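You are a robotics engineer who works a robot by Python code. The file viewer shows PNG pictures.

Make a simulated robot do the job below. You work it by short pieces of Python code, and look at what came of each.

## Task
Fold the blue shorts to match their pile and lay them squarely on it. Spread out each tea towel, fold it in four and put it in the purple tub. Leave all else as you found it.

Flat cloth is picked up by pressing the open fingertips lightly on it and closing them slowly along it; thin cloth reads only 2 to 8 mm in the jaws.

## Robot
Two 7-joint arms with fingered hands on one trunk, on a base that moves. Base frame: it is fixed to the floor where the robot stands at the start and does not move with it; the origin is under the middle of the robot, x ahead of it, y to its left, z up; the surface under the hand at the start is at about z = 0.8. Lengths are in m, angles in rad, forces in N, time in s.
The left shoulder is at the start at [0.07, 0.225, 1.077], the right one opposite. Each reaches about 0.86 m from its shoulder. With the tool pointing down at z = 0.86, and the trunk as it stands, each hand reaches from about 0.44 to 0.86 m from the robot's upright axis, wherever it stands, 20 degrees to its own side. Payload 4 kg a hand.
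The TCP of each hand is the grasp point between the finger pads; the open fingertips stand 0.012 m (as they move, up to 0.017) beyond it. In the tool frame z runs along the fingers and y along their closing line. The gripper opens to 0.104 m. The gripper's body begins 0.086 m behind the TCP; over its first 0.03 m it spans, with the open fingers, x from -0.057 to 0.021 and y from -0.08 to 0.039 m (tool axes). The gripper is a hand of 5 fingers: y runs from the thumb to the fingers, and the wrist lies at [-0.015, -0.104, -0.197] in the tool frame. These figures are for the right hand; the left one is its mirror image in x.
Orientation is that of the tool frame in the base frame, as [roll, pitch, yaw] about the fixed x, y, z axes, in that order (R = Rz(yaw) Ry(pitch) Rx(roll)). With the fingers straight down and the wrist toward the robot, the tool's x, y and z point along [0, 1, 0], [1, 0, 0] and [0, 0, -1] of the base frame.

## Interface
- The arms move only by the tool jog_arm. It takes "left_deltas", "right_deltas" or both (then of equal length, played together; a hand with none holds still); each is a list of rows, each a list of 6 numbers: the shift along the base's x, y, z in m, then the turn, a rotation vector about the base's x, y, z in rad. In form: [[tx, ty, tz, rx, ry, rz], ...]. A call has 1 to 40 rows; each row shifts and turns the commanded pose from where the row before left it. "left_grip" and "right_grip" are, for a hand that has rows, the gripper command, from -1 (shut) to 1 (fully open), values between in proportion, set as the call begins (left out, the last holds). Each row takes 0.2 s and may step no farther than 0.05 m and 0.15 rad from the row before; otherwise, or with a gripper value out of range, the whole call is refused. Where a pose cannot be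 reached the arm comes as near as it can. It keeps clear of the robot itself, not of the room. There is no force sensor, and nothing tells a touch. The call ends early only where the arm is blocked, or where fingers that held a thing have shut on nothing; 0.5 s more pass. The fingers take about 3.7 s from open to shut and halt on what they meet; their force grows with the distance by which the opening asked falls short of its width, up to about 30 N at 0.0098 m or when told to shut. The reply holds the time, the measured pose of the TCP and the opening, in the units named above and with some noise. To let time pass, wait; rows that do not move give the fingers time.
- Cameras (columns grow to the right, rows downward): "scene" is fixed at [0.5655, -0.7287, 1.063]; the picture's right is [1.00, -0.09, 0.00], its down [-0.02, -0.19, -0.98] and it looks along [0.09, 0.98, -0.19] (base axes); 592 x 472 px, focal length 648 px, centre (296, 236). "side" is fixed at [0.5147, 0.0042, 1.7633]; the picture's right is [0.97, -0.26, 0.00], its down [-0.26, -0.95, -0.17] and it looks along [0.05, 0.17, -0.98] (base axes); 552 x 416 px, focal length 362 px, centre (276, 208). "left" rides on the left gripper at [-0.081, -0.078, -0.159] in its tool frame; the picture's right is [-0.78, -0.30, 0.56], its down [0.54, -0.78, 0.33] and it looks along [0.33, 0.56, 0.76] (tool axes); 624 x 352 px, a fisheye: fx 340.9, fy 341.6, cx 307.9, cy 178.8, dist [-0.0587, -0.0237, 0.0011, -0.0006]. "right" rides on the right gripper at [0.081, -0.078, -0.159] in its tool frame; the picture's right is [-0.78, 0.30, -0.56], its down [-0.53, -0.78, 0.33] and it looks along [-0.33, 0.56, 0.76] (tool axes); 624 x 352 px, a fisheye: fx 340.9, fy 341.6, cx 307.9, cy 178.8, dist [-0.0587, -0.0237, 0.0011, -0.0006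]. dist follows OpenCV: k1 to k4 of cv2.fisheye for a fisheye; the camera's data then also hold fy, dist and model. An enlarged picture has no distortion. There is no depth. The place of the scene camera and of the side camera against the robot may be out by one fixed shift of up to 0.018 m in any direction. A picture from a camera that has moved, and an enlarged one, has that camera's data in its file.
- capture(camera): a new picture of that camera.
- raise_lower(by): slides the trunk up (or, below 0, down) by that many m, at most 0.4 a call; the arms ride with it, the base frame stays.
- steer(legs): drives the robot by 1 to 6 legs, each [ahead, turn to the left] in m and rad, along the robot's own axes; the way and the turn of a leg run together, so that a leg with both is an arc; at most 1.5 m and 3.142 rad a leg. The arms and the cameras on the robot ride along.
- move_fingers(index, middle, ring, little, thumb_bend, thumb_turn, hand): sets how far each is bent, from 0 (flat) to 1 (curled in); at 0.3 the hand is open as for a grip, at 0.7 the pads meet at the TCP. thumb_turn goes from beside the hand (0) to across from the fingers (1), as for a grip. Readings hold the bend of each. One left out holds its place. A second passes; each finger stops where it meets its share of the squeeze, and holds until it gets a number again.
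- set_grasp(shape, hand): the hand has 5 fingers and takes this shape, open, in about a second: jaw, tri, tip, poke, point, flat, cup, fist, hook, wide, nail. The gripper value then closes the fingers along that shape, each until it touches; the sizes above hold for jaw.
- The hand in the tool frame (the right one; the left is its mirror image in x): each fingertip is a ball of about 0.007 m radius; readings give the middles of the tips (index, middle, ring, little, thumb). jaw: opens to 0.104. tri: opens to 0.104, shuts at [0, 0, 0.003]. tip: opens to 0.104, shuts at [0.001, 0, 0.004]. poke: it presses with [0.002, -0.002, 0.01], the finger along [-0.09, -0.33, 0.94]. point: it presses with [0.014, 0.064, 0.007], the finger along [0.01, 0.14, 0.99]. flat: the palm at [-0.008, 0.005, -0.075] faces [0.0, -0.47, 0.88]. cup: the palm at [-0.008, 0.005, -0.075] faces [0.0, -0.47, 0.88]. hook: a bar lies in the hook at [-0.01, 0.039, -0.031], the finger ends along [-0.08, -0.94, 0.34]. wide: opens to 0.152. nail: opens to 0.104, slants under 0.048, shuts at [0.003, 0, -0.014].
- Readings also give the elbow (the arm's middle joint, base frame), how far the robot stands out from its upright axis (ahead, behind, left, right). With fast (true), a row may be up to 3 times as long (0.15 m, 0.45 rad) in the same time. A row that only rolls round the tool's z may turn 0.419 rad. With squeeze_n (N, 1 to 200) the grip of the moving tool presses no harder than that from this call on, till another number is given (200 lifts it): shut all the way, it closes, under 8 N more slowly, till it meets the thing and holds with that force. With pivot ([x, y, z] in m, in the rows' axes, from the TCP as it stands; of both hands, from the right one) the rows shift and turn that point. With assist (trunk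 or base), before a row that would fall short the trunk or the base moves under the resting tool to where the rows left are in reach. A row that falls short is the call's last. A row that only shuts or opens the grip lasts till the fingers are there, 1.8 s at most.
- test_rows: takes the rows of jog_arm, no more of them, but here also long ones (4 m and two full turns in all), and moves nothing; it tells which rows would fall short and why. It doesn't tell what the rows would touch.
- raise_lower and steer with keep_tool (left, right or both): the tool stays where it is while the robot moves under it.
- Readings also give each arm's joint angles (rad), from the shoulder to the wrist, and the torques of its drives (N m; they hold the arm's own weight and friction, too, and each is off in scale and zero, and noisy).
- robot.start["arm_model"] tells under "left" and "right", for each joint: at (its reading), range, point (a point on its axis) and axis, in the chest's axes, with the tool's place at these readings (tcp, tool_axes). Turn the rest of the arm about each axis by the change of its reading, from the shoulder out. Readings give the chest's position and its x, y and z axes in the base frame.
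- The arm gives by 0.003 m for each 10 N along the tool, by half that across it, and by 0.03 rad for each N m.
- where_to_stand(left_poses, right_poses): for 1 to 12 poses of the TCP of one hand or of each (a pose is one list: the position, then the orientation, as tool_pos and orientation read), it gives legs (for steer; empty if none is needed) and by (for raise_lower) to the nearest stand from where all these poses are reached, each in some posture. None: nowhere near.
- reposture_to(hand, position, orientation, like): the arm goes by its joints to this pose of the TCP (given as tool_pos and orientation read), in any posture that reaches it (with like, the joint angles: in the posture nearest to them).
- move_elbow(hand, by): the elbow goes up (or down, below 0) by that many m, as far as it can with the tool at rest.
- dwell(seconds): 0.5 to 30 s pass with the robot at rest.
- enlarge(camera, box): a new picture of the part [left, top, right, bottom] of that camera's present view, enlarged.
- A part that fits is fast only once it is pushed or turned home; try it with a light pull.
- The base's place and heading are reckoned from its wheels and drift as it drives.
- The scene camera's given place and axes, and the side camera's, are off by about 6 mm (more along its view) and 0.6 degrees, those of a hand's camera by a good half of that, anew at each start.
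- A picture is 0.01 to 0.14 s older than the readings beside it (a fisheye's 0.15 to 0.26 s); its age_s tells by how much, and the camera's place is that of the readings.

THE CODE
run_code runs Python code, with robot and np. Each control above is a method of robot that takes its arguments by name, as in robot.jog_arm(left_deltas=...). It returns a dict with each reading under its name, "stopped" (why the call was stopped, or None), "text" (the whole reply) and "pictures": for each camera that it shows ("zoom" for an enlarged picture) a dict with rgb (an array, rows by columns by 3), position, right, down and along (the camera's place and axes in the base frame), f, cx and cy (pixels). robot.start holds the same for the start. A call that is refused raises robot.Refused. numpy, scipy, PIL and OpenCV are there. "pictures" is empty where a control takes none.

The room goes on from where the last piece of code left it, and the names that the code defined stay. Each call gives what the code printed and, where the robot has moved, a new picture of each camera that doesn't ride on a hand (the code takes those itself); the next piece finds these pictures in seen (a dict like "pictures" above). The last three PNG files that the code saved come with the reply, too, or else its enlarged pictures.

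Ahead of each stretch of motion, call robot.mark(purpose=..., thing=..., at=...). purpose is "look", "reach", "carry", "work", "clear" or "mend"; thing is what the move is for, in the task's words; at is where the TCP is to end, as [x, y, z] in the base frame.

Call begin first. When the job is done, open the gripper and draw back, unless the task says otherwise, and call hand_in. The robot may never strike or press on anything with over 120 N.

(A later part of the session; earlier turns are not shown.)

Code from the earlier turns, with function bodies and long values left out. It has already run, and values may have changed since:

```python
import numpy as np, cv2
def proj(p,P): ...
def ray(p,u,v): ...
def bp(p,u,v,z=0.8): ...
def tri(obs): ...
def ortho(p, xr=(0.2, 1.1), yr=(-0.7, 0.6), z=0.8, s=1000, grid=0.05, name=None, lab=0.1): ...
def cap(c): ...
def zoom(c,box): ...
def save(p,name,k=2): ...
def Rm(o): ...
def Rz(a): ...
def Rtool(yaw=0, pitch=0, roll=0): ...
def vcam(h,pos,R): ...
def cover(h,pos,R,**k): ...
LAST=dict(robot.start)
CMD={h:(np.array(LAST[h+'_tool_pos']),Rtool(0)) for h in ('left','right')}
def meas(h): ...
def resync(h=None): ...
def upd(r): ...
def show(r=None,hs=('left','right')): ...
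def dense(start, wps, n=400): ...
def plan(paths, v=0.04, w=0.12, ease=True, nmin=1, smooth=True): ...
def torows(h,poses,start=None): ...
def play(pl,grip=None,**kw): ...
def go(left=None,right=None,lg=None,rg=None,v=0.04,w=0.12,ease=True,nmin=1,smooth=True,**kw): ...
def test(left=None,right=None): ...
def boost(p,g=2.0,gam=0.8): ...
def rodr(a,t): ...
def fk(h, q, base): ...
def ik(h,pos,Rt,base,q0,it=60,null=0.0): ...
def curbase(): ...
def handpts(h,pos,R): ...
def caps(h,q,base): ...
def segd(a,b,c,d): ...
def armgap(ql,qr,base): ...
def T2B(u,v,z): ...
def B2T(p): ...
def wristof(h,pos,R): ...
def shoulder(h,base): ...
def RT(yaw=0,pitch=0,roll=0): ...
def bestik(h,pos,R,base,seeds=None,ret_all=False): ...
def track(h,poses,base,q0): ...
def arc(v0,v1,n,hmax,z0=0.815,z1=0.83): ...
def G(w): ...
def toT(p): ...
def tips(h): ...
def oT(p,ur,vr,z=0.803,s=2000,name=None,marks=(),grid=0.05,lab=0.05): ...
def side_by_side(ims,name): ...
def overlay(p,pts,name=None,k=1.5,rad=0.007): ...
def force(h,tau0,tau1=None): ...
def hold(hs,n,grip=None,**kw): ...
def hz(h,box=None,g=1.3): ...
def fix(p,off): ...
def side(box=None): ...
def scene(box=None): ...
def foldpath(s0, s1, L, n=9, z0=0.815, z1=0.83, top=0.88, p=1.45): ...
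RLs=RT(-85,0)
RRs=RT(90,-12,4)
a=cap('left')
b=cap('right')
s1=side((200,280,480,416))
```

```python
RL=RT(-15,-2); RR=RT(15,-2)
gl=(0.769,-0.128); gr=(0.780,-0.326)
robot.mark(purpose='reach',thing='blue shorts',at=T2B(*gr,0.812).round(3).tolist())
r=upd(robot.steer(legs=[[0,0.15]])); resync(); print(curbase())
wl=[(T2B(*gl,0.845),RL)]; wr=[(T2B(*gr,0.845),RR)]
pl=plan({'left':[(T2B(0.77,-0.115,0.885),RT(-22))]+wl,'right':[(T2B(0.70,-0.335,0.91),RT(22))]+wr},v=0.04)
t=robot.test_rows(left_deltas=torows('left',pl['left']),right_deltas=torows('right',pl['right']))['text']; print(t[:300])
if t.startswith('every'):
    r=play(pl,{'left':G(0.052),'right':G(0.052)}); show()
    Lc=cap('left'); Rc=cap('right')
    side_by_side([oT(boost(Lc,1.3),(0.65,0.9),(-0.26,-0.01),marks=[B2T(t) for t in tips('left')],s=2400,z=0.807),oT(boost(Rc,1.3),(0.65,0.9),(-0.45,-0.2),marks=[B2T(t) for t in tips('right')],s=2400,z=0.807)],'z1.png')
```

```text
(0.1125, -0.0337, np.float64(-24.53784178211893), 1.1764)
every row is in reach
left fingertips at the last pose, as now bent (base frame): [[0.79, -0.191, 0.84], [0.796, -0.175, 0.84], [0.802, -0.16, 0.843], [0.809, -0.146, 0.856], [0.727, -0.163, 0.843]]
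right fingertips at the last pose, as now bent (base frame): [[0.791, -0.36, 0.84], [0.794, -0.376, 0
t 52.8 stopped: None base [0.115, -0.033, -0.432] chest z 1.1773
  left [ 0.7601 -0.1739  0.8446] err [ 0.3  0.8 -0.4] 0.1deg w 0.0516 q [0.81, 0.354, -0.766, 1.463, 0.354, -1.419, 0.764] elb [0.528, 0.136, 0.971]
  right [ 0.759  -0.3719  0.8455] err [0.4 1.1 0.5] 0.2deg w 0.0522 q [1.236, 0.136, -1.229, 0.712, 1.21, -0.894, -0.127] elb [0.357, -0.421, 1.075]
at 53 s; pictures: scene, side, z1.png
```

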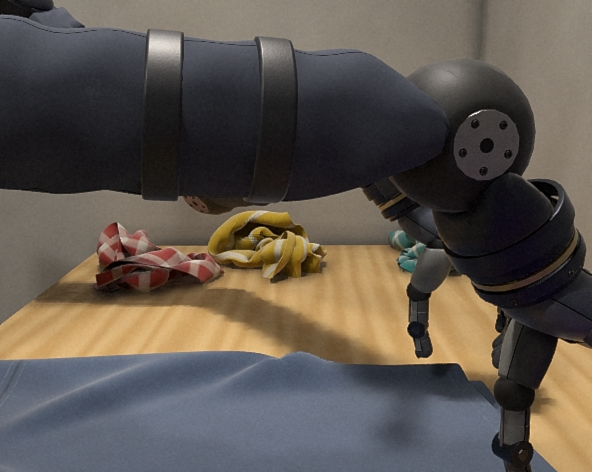

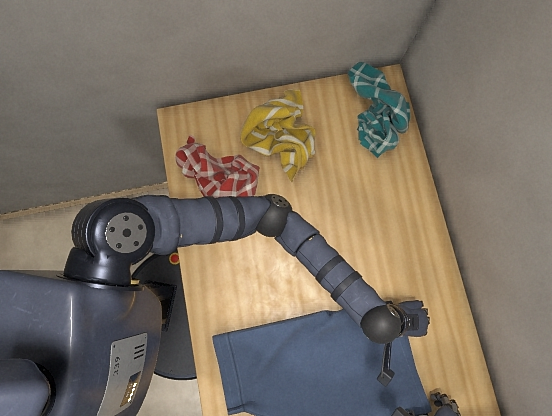

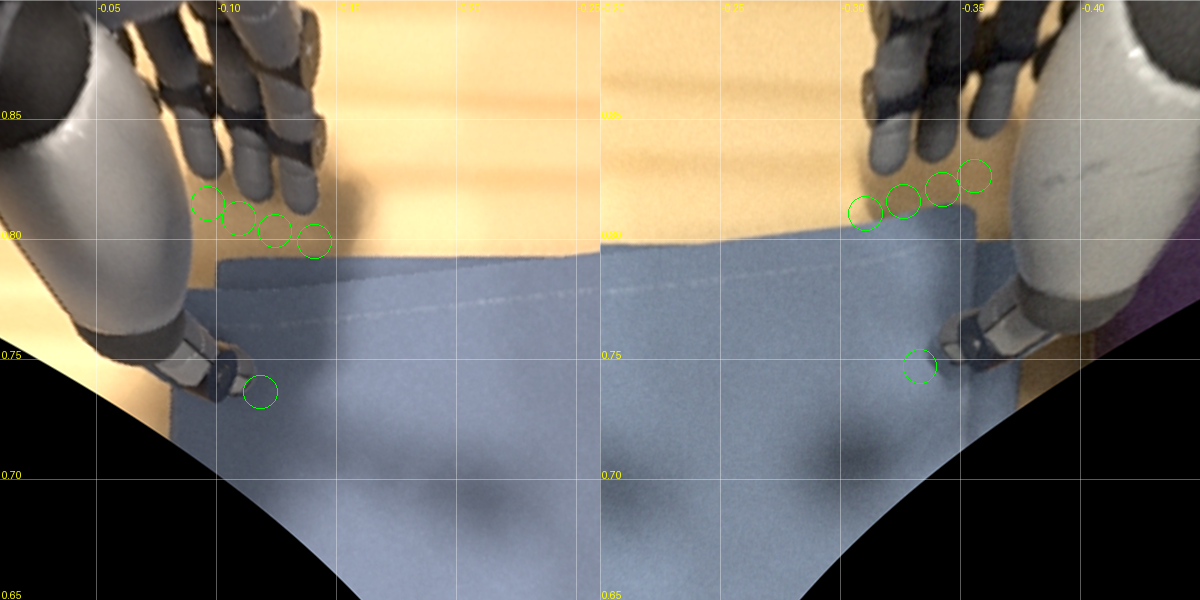

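```python
gl=(0.772,-0.130); gr=(0.787,-0.324)
tau={h:LAST[h+'_joint torques'] for h in ('left','right')}
r=go(left=[(T2B(*gl,0.826),RL),(T2B(*gl,0.811),RL)],right=[(T2B(*gr,0.826),RR),(T2B(*gr,0.811),RR)],v=0.012); show()
robot.mark(purpose='work',thing='blue shorts',at=T2B(0.43,-0.324,0.84).round(3).tolist())
r=hold(('left','right'),2,{'left':-1,'right':-1}); show()
for h in ('left','right'): print(LAST[h+'_fingertips'],LAST[h+'_bend'],force(h,tau[h]).round(1))
side_by_side([hz('left',g=1.6),hz('right',g=1.6)],'z3.png')
```

```text
t 54.1 stopped: None base [0.115, -0.033, -0.432] chest z 1.1774
  left [ 0.7626 -0.1765  0.8135] err [-0.   0.4  2.5] 0.2deg w 0.0516 q [0.778, 0.337, -0.778, 1.396, 0.326, -1.335, 0.764] elb [0.52, 0.133, 0.962]
  right [ 0.7662 -0.3702  0.814 ] err [0.4 1.2 3. ] 0.4deg w 0.0524 q [1.21, 0.045, -1.201, 0.525, 1.236, -0.827, -0.253] elb [0.368, -0.393, 1.067]
t 57.2 stopped: None base [0.115, -0.033, -0.432] chest z 1.1773
  left [ 0.7619 -0.1776  0.8142] err [-0.7 -0.7  3.2] 0.3deg w 0.0 q [0.778, 0.335, -0.78, 1.396, 0.325, -1.335, 0.764] elb [0.52, 0.133, 0.962]
  right [ 0.7663 -0.37    0.8153] err [0.5 1.4 4.3] 0.5deg w 0.0 q [1.21, 0.047, -1.201, 0.529, 1.236, -0.826, -0.248] elb [0.368, -0.393, 1.068]
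[[-0.0063, 0.0006, 0.0035], [0.0104, 0.0001, 0.0036], [0.0279, -0.0005, -0.0004], [0.0426, 0.0011, -0.0118], [-0.0024, -0.0139, 0.0019]] [0.71, 0.71, 0.72, 0.72, 0.63, 1.0] [ 0.7 -1.5  4.1]
[[0.0069, -0.0006, 0.0027], [-0.0097, 0.0013, 0.0029], [-0.0279, -0.0011, 0.0011], [-0.0419, 0.0012, -0.0121], [0.0016, -0.0127, 0.0025]] [0.71, 0.71, 0.72, 0.72, 0.64, 1.0] [ 0.2 -0.6  4. ]
at 58 s; pictures: scene, side, z3.png
```

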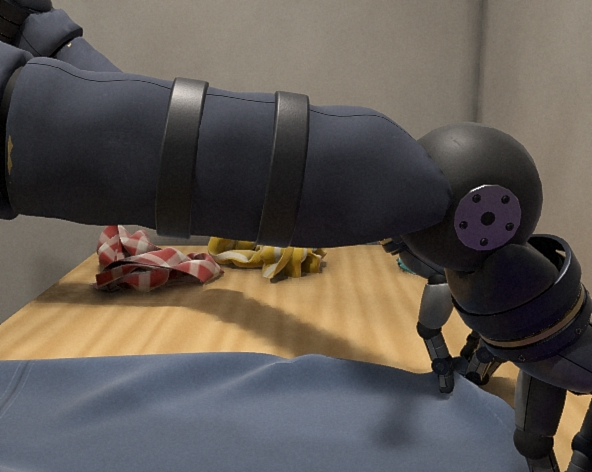

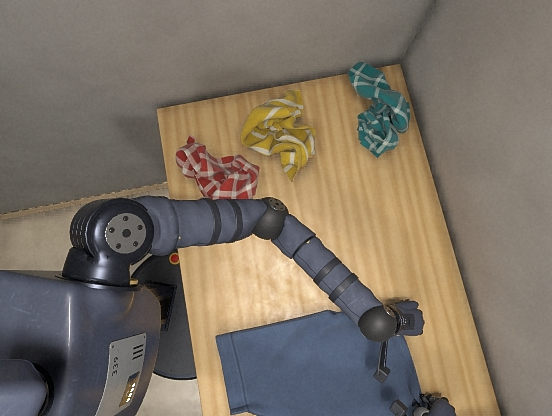

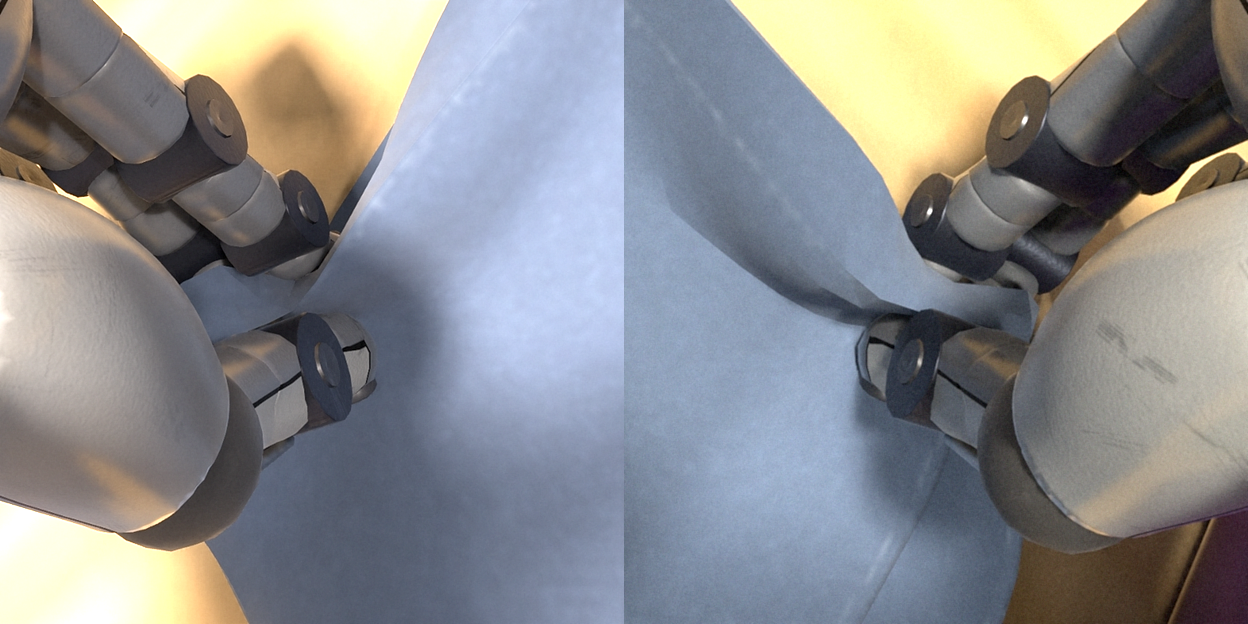

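```python
n=9
ul,zl_=foldpath(gl[0],0.440,0.165,n,z0=0.814,z1=0.84,top=0.9); ur,zr_=foldpath(gr[0],0.425,0.178,n,z0=0.814,z1=0.84,top=0.9)
for pe in (0,10,20):
    WL=[(T2B(u,gl[1],z),RT(-15,p)) for u,z,p in zip(ul,zl_,np.linspace(-2,min(pe,0),n))]
    WR=[(T2B(u,gr[1],z),RT(15,p)) for u,z,p in zip(ur,zr_,np.linspace(-2,pe,n))]
    print(pe,test(left=WL[1:],right=WR[1:]))
r=go(left=WL[1:4],right=WR[1:4],v=0.03); show()
a=scene((300,200,592,472)); save(boost(a,1.5),'z2.png',1.6)
side_by_side([hz('left',(200,100,560,352),g=1.5),hz('right',(64,100,424,352),g=1.5)],'z3.png')
```

```text
0 every row is in reach
10 every row is in reach
20 every row is in reach
t 60.7 stopped: None base [0.115, -0.033, -0.432] chest z 1.1761
  left [ 0.6412 -0.1692  0.9575] err [0.2 0.2 0.6] 0.3deg w 0.0 q [0.843, 0.344, -0.75, 1.972, 0.377, -1.92, 0.935] elb [0.533, 0.13, 0.977]
  right [ 0.6334 -0.3633  0.9673] err [ 0.3  0.  -0.1] 0.0deg w 0.0 q [1.255, 0.658, -1.21, 1.703, 1.068, -1.052, 0.396] elb [0.243, -0.546, 1.098]
at 61 s; pictures: scene, side, z2.png, z3.png
```

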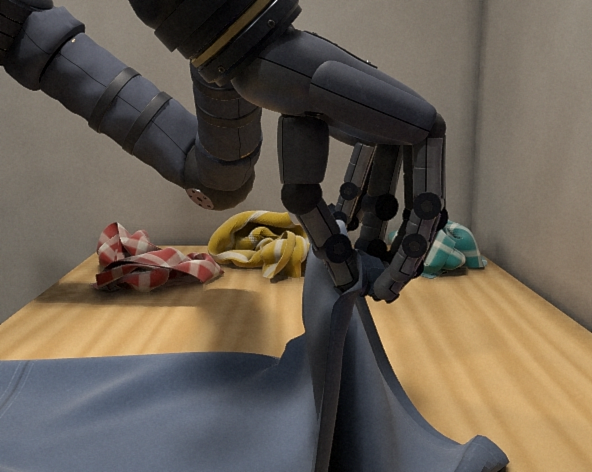

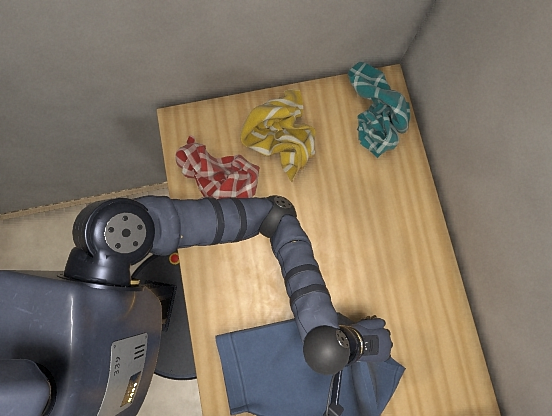

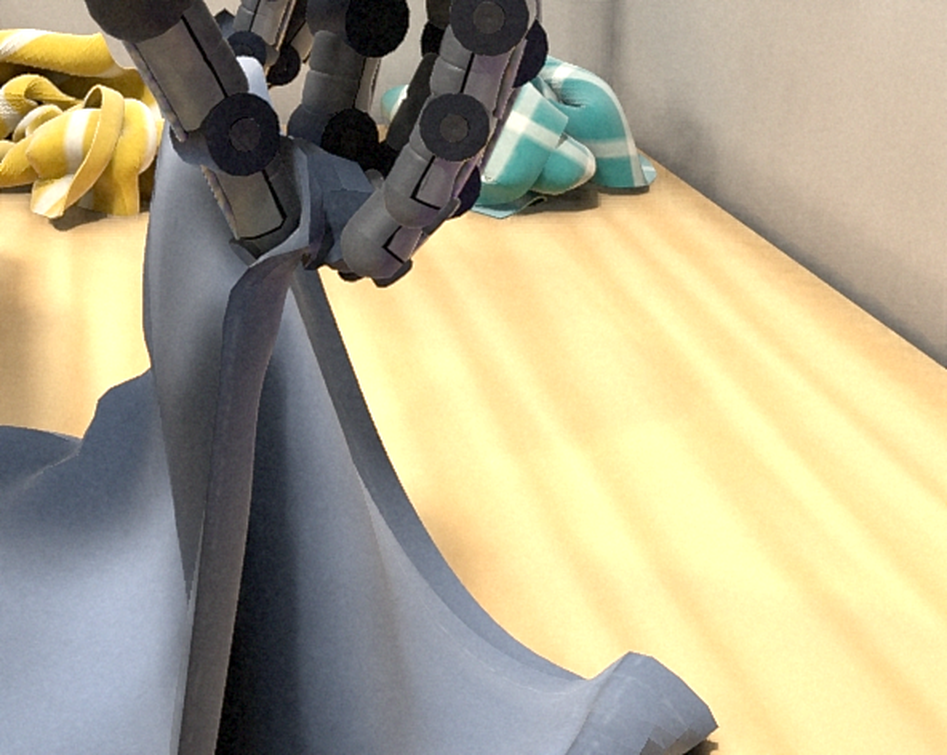

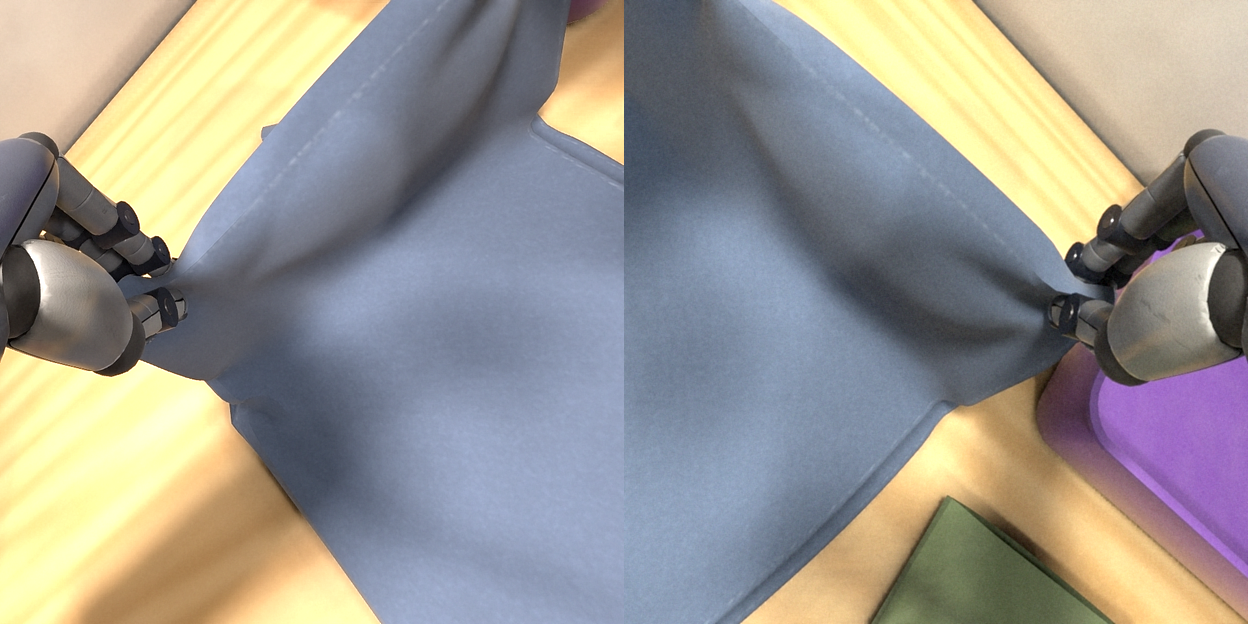

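```python
r=go(left=WL[4:],right=WR[4:],v=0.03); show()
a=side((200,280,480,416)); save(boost(a,1.4),'z2.png',2)
Lc=cap('left'); Rc=cap('right'); save(boost(Lc,1.3),'left.png'); save(boost(Rc,1.3),'right.png')
```

```text
t 63.6 stopped: None base [0.115, -0.033, -0.432] chest z 1.176
  left [ 0.4316 -0.1558  0.8397] err [ 0.4  0.8 -0.3] 0.3deg w 0.0 q [1.145, 0.316, -1.798, 2.313, 0.463, -1.925, 2.035] elb [0.568, 0.099, 1.04]
  right [ 0.4043 -0.3482  0.8404] err [-0.1  1.1  0.4] 0.2deg w 0.0 q [0.478, 1.279, -1.187, 2.37, 0.03, -0.555, 1.052] elb [0.007, -0.574, 1.08]
at 64 s; pictures: scene, side, z2.png, left.png, right.png
```

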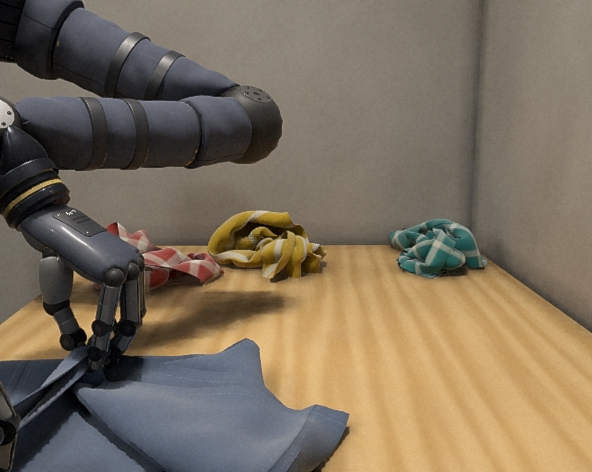

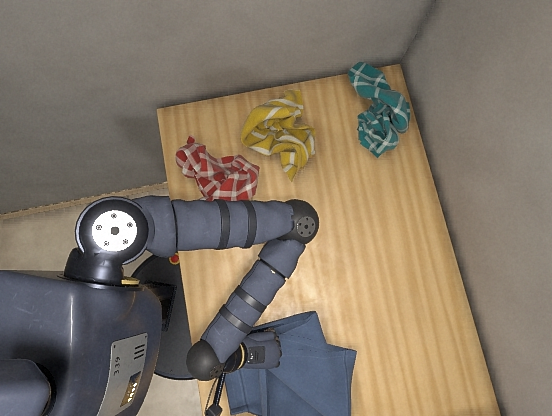

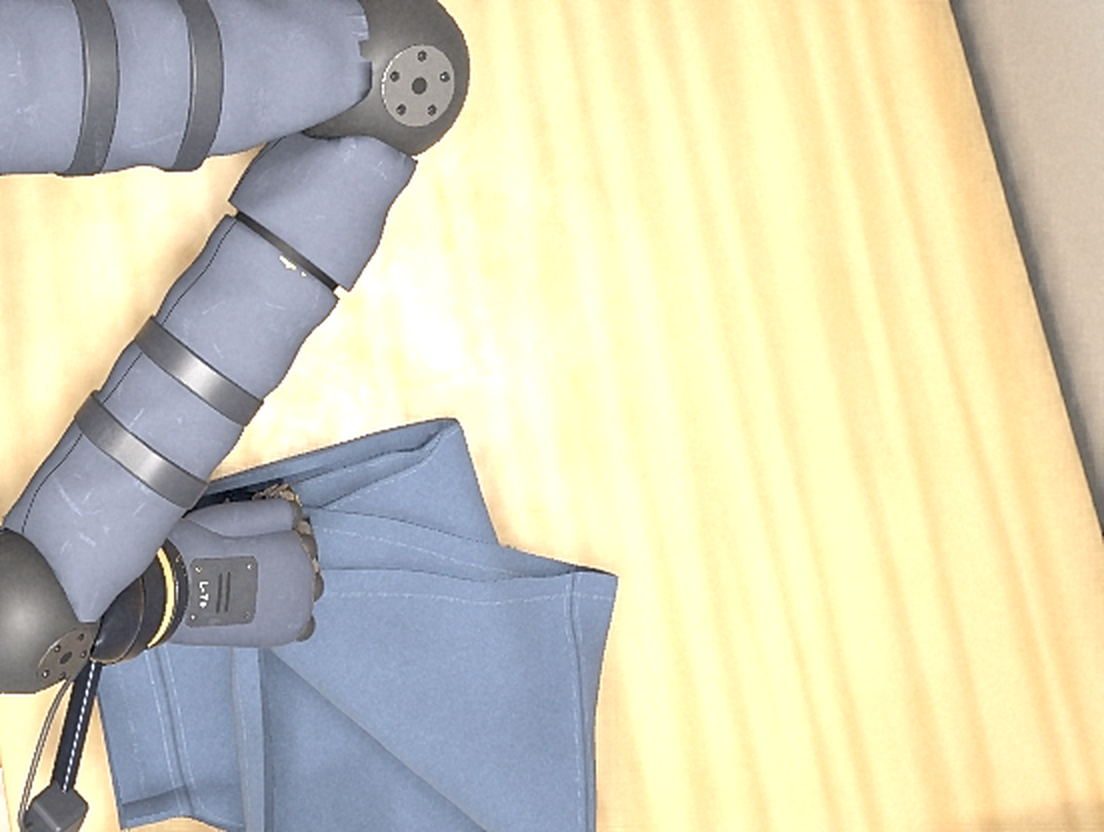

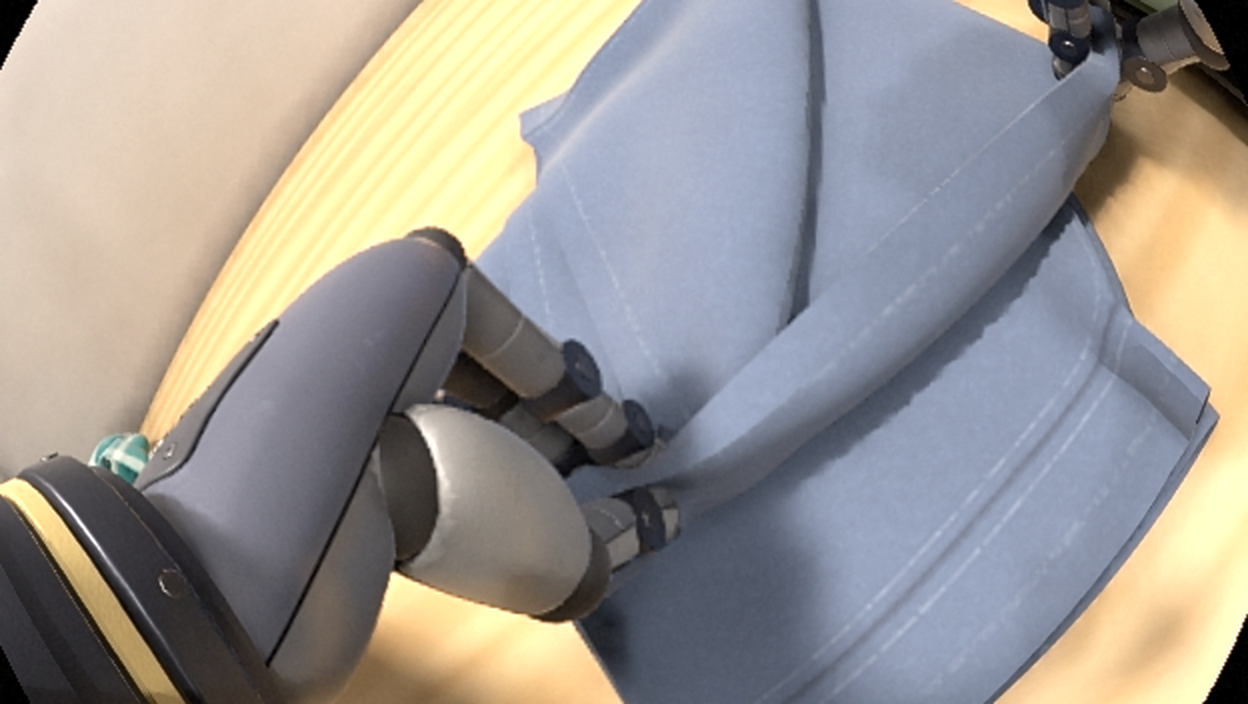

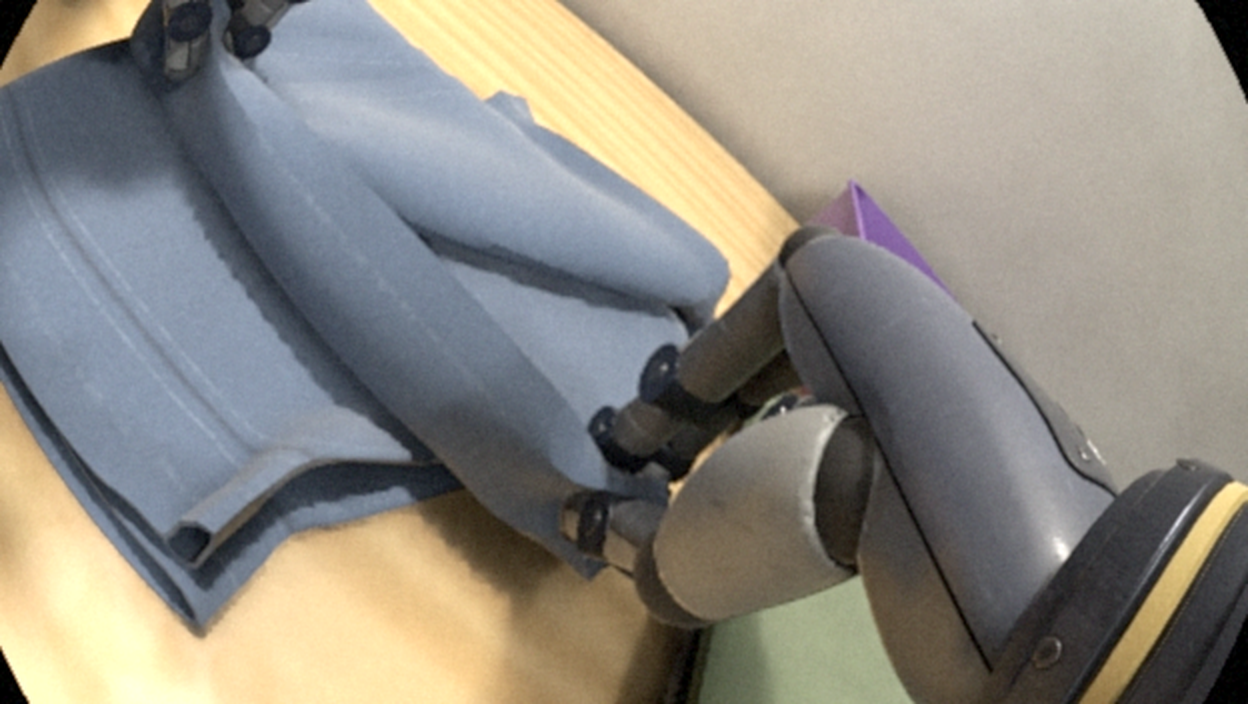

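```python
print('corner',B2T(bp(a,617/2,576/2,0.812)).round(3),B2T(bp(a,575/2,565/2,0.815)).round(3),'seam',B2T(bp(a,597/2,730/2,0.81)).round(3),'hem',B2T(bp(a,500/2,546/2,0.815)).round(3))
robot.mark(purpose='mend',thing='blue shorts',at=T2B(0.635,-0.195,0.812).round(3).tolist())
r=go(left=[(T2B(0.434,gl[1],0.836),RT(-15,0))],right=[(T2B(0.418,gr[1],0.836),RT(15,20))],lg=G(0.045),rg=G(0.045),nmin=5,v=0.01)
RR=RT(38,-1)
r=go(left=[(T2B(0.428,-0.128,0.885),RT(-15,0)),(T2B(0.50,-0.03,0.96),RT(-25,0)),(T2B(0.56,0.04,0.96),RT(-30,0))],right=[(T2B(0.412,-0.324,0.885),RT(15,15)),(T2B(0.52,-0.28,0.92),RT(28,5)),(T2B(0.632,-0.198,0.865),RR)],v=0.035); show()
Rc=cap('right'); a=side((200,280,480,416)); Lc=cap('left')
side_by_side([oT(boost(Rc,1.4),(0.45,0.75),(-0.35,-0.05),marks=[B2T(t) for t in tips('right')],s=2200,z=0.81),oT(boost(Lc,1.3),(0.28,0.75),(-0.42,0.0),s=1400,z=0.815)],'z1.png'); save(boost(a,1.4),'z2.png',2)
```

```text
corner [ 0.658 -0.183  0.812] [ 0.633 -0.171  0.815] seam [ 0.624 -0.27   0.81 ] hem [ 0.589 -0.15   0.815]
t 66.5 stopped: None base [0.115, -0.033, -0.432] chest z 1.1769
  left [ 0.4398 -0.1284  0.9249] err [-121.6 -134.1  -35.1] 11.0deg w 0.0458 q [1.571, 0.375, -1.824, 2.512, 0.836, -1.798, 2.164] elb [0.598, 0.106, 1.172]
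  right [ 0.4251 -0.3384  0.9084] err [-193.6 -102.2   43.4] 20.5deg w 0.0458 q [0.874, 1.21, -1.199, 2.414, 0.763, -0.826, 0.606] elb [0.055, -0.586, 1.096]
at 66 s; pictures: scene, side, z1.png, z2.png
```

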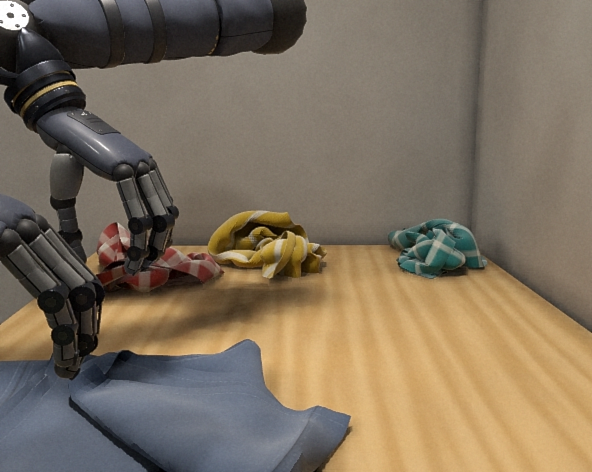

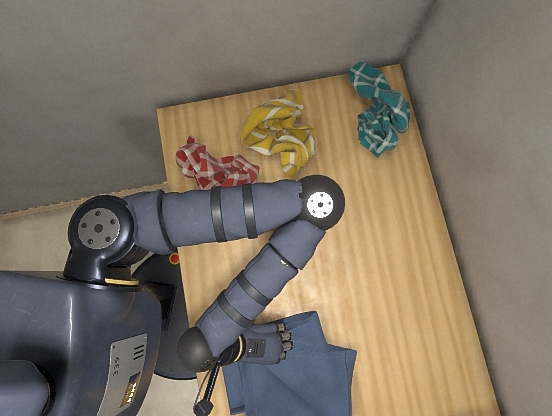

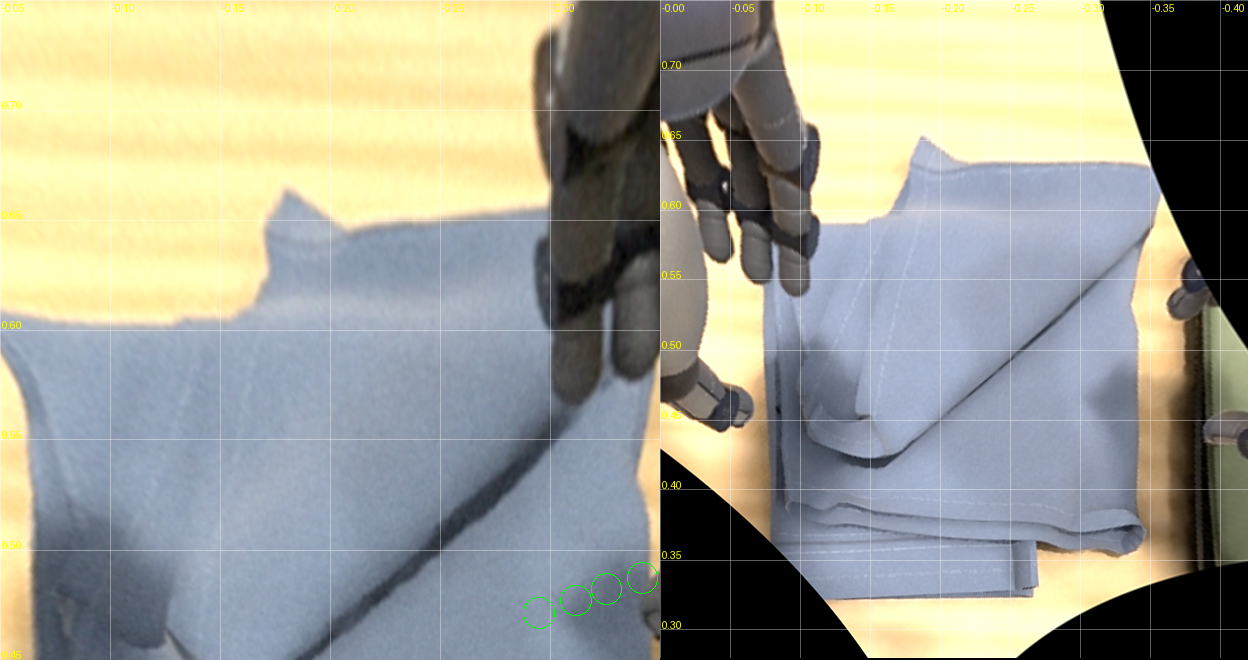

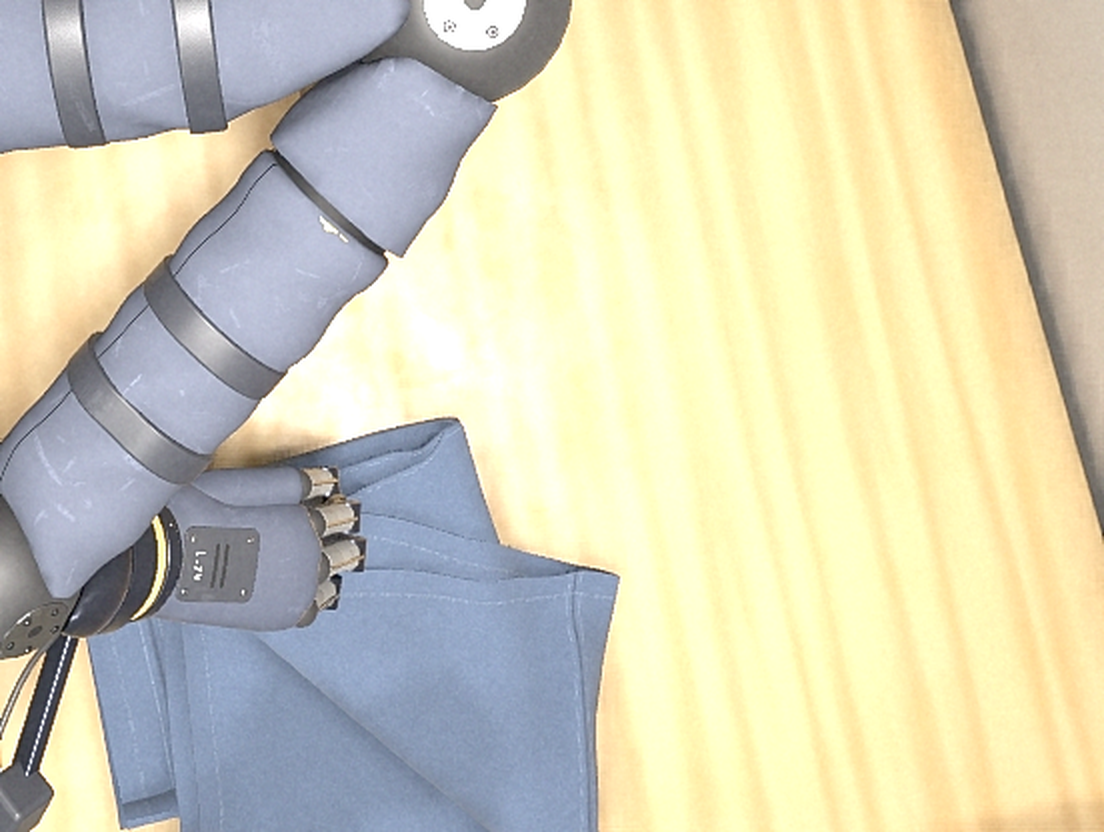

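```python
print(r['text'][:400])
resync()
def play(pl,grip=None,check=True,**kw):
    grip=grip or {}; n=len(next(iter(pl.values()))); r=None
    for a in range(0,n,40):
        args={h+'_deltas':torows(h,pl[h][a:a+40]) for h in pl}
        if check and n>1 and any(np.abs(x).max()>1e-6 for x in map(np.array,args.values())):
            t=robot.test_rows(**args)['text']
            if not t.startswith('every row'): raise RuntimeError('not moved: '+t[:700])
        args.update(kw)
        for h in pl:
            if h in grip and a==0: args[h+'_grip']=float(grip[h])
        r=upd(robot.jog_arm(**args))
        for h in pl: CMD[h]=(np.asarray(pl[h][a:a+40][-1][0],float),pl[h][a:a+40][-1][1])
        bad=[h for h in pl if np.linalg.norm(meas(h)[0]-CMD[h][0])>0.012]
        if r['stopped'] or bad:
            print('STOPPED',r['stopped'],bad); print(r['text'][:400]); show(r)
            for h in pl: resync(h)
            raise RuntimeError('move ended short')
    return r
r=go(left=[(T2B(0.53,-0.06,0.95),RT(-28,0)),(T2B(0.62,0.04,0.95),RT(-30,0))],right=[(T2B(0.53,-0.28,0.915),RT(28,5)),(T2B(0.632,-0.198,0.862),RR)],v=0.035); show()
Rc=cap('right'); Lc=cap('left')
side_by_side([oT(boost(Rc,1.4),(0.45,0.75),(-0.35,-0.05),marks=[B2T(t) for t in tips('right')],s=2200,z=0.808),hz('right',g=1.5)],'z1.png')
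```

```text
time: 66.5
left_tool_pos: [0.4398, -0.1284, 0.9249]
left_orientation: [3.142, 0.0, 1.178]
left_gripper_width: 0.0458
left_shape: jaw
left_bend: [0.53, 0.53, 0.52, 0.53, 0.51, 1.0]
left_fingertips: [[-0.0058, 0.0302, 0.0034], [0.0114, 0.0291, 0.0038], [0.0279, 0.0299, 0.0007], [0.0431, 0.0325, -0.0119], [-0.0009, -0.0311, 0.0026]]
left_joint angles: [1.571, 0.375, -1.824, 2.512, 0.836, -1.798, 2.16
t 68.5 stopped: None base [0.115, -0.033, -0.432] chest z 1.1768
  left [0.6215 0.0019 0.9496] err [ 0.2 -0.2 -0.4] 0.3deg w 0.0458 q [1.733, 1.272, -1.866, 2.353, 0.932, -1.089, 1.105] elb [0.503, 0.377, 1.19]
  right [ 0.619  -0.2353  0.8616] err [ 0.3  0.9 -0.4] 0.3deg w 0.0458 q [1.14, 0.41, -1.337, 1.587, 1.117, -1.0, 0.11] elb [0.294, -0.4879, 1.052]
at 68 s; pictures: scene, side, z1.png
```

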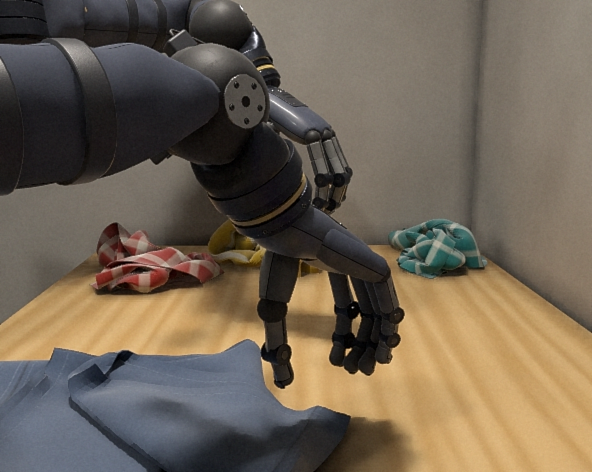

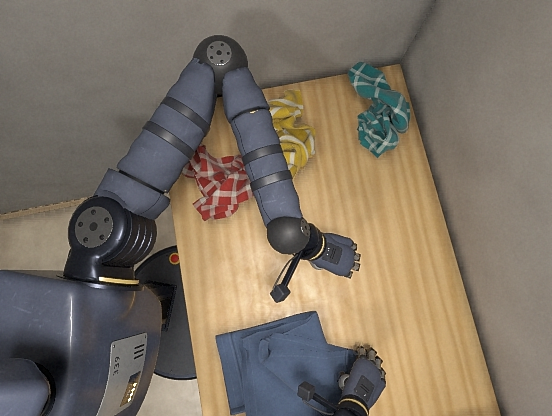

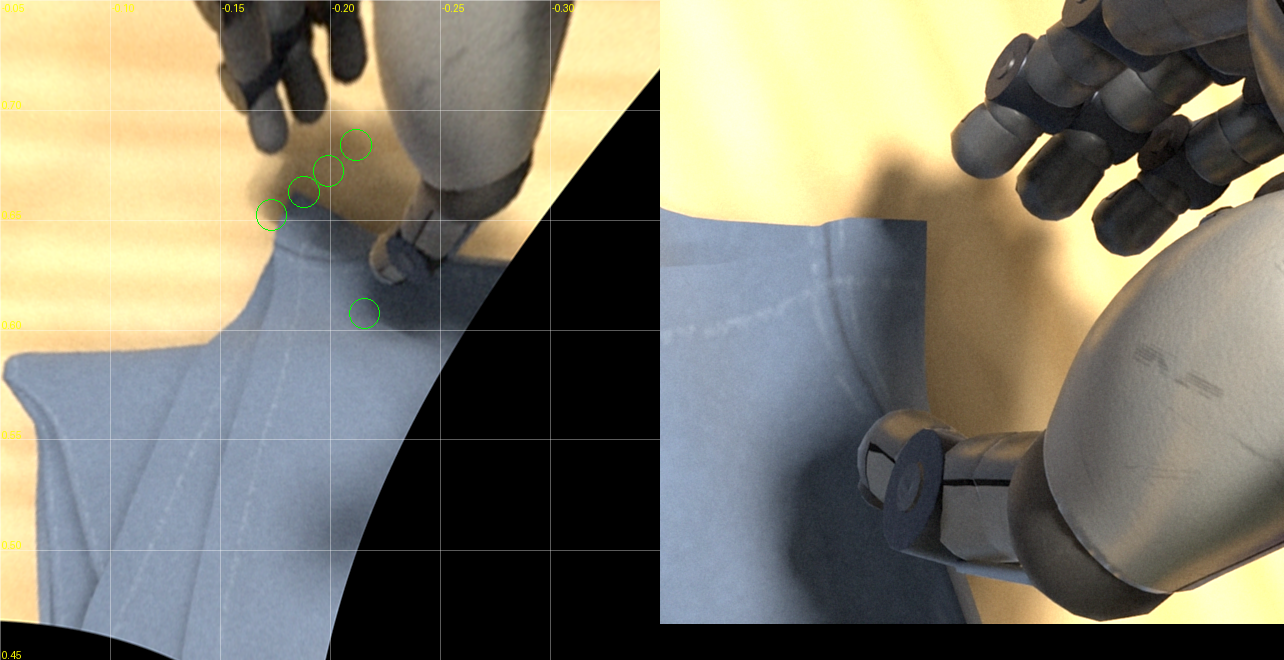

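```python
RR=RT(27,-1)
r=go(right=[(T2B(0.642,-0.195,0.835),RR),(T2B(0.642,-0.195,0.8115),RR)],v=0.018); show(hs=['right'])
r=hold(('right',),1,{'right':-1}); print(LAST['right_fingertips'],LAST['right_bend']); show(hs=['right'])
im1=hz('right',g=1.5)
n=9; s,z=foldpath(0,1,0.16,n,z0=0.814,z1=0.845,top=0.85)
A=np.array([0.642,-0.195]); B=np.array([0.418,-0.342])
WR=[(T2B(*(A+(B-A)*k),zz),RT(y,p)) for k,zz,y,p in zip(s,z,np.linspace(27,30,n),np.linspace(-1,22,n))]
r=go(right=WR[1:5],v=0.03); show(hs=['right'])
Lc=cap('left'); side_by_side([im1,hz('right',(64,60,424,352),g=1.5)],'z1.png'); save(boost(Lc,1.3),'left.png')
```

```text
t 69.8 stopped: None base [0.115, -0.033, -0.432] chest z 1.1769
  right [ 0.6294 -0.2325  0.8133] err [0.5 1.3 1.8] 0.5deg w 0.0464 q [1.049, 0.365, -1.36, 1.536, 0.88, -0.958, 0.356] elb [0.292, -0.472, 1.023]
[[0.0063, 0.0024, 0.004], [-0.0103, -0.0023, 0.0027], [-0.0267, 0.0003, -0.0004], [-0.0433, 0.0019, -0.0121], [0.0002, -0.0084, 0.0026]] [0.7, 0.72, 0.72, 0.72, 0.69, 1.0]
t 72.6 stopped: None base [0.115, -0.033, -0.432] chest z 1.1768
  right [ 0.6296 -0.2331  0.8139] err [0.7 0.7 2.4] 0.6deg w 0.0 q [1.051, 0.365, -1.36, 1.538, 0.88, -0.958, 0.356] elb [0.292, -0.472, 1.024]
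t 74.9 stopped: None base [0.115, -0.033, -0.432] chest z 1.1766
  right [ 0.5122 -0.2989  0.9655] err [-0.4  1.5  0. ] 0.3deg w 0.0 q [1.117, 0.897, -1.175, 2.192, 1.045, -0.981, 0.422] elb [0.164, -0.575, 1.087]
at 76 s; pictures: scene, side, z1.png, left.png
```

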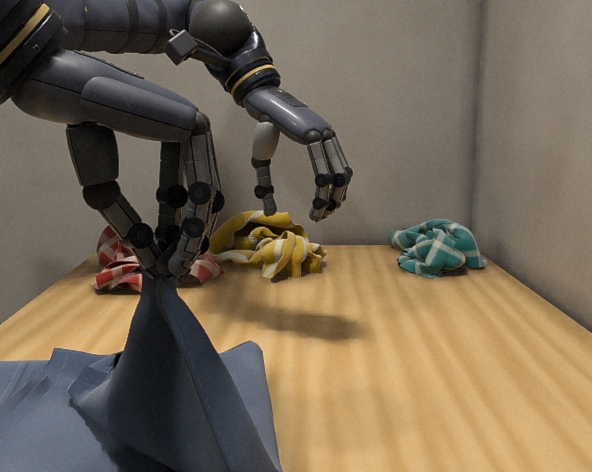

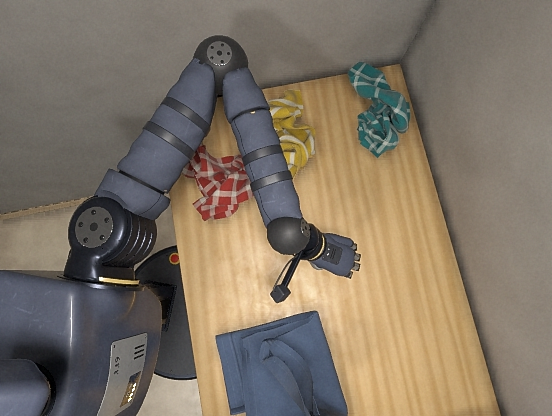

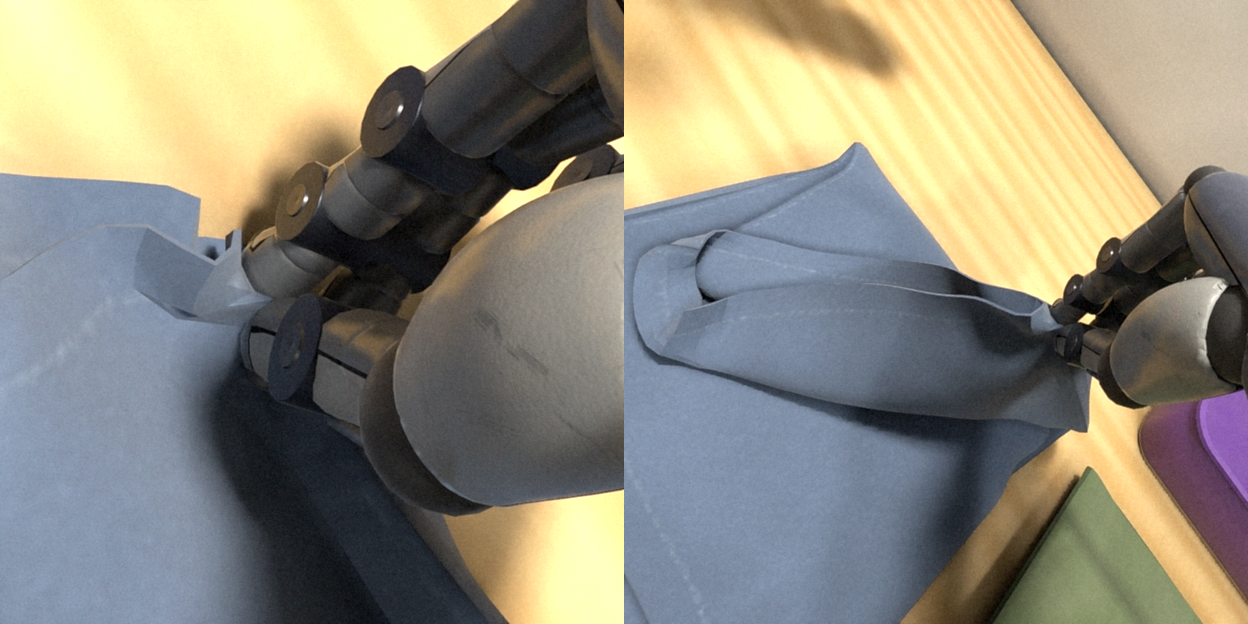

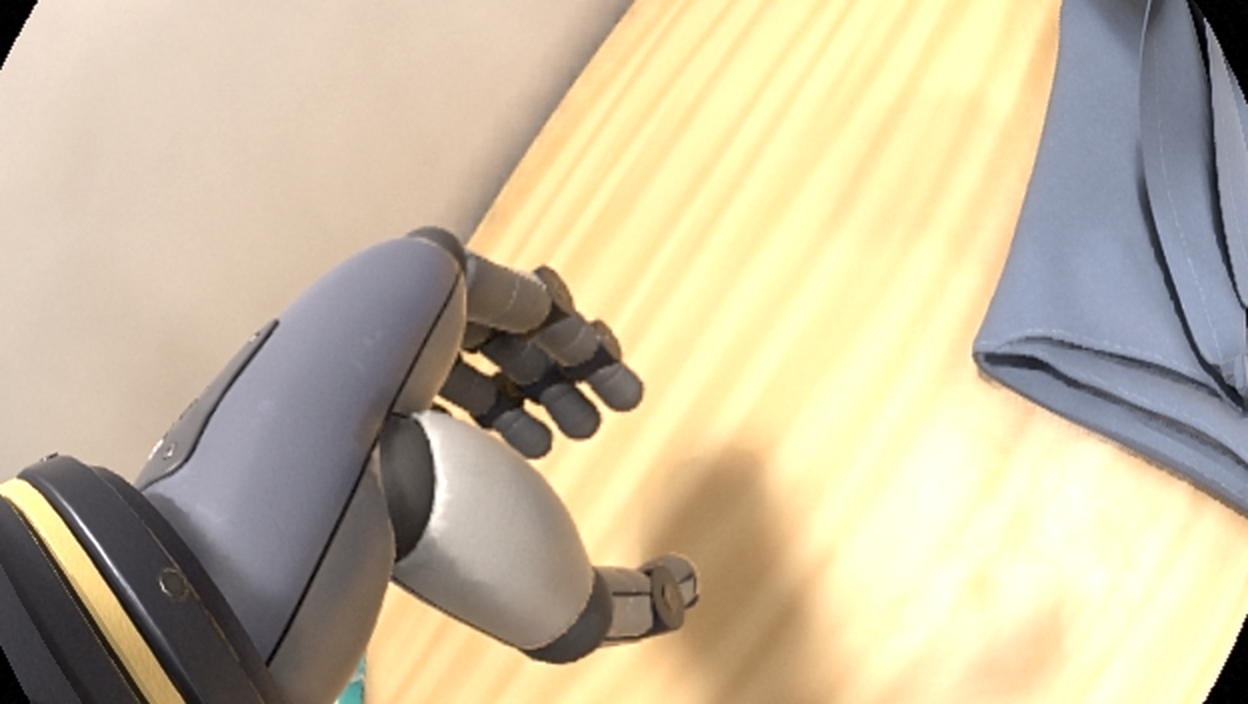

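```python
WR2=[(T2B(0.485,-0.297,0.955),RT(29,14)),(T2B(0.43,-0.325,0.915),RT(30,17)),(T2B(0.40,-0.342,0.868),RT(30,20))]
r=go(right=WR2,v=0.03); show(hs=['right'])
a=side((200,280,400,416)); save(boost(a,1.4),'z2.png',1.8)
Rc=cap('right'); save(boost(Rc,1.3),'right.png')
```

```text
t 78.0 stopped: None base [0.115, -0.033, -0.432] chest z 1.1766
  right [ 0.3787 -0.3654  0.8671] err [ 0.3  0.4 -0.9] 0.4deg w 0.0 q [0.649, 1.47, -1.269, 2.33, 0.843, -0.211, 0.248] elb [-0.019, -0.579, 1.138]
at 78 s; pictures: scene, side, z2.png, right.png
```

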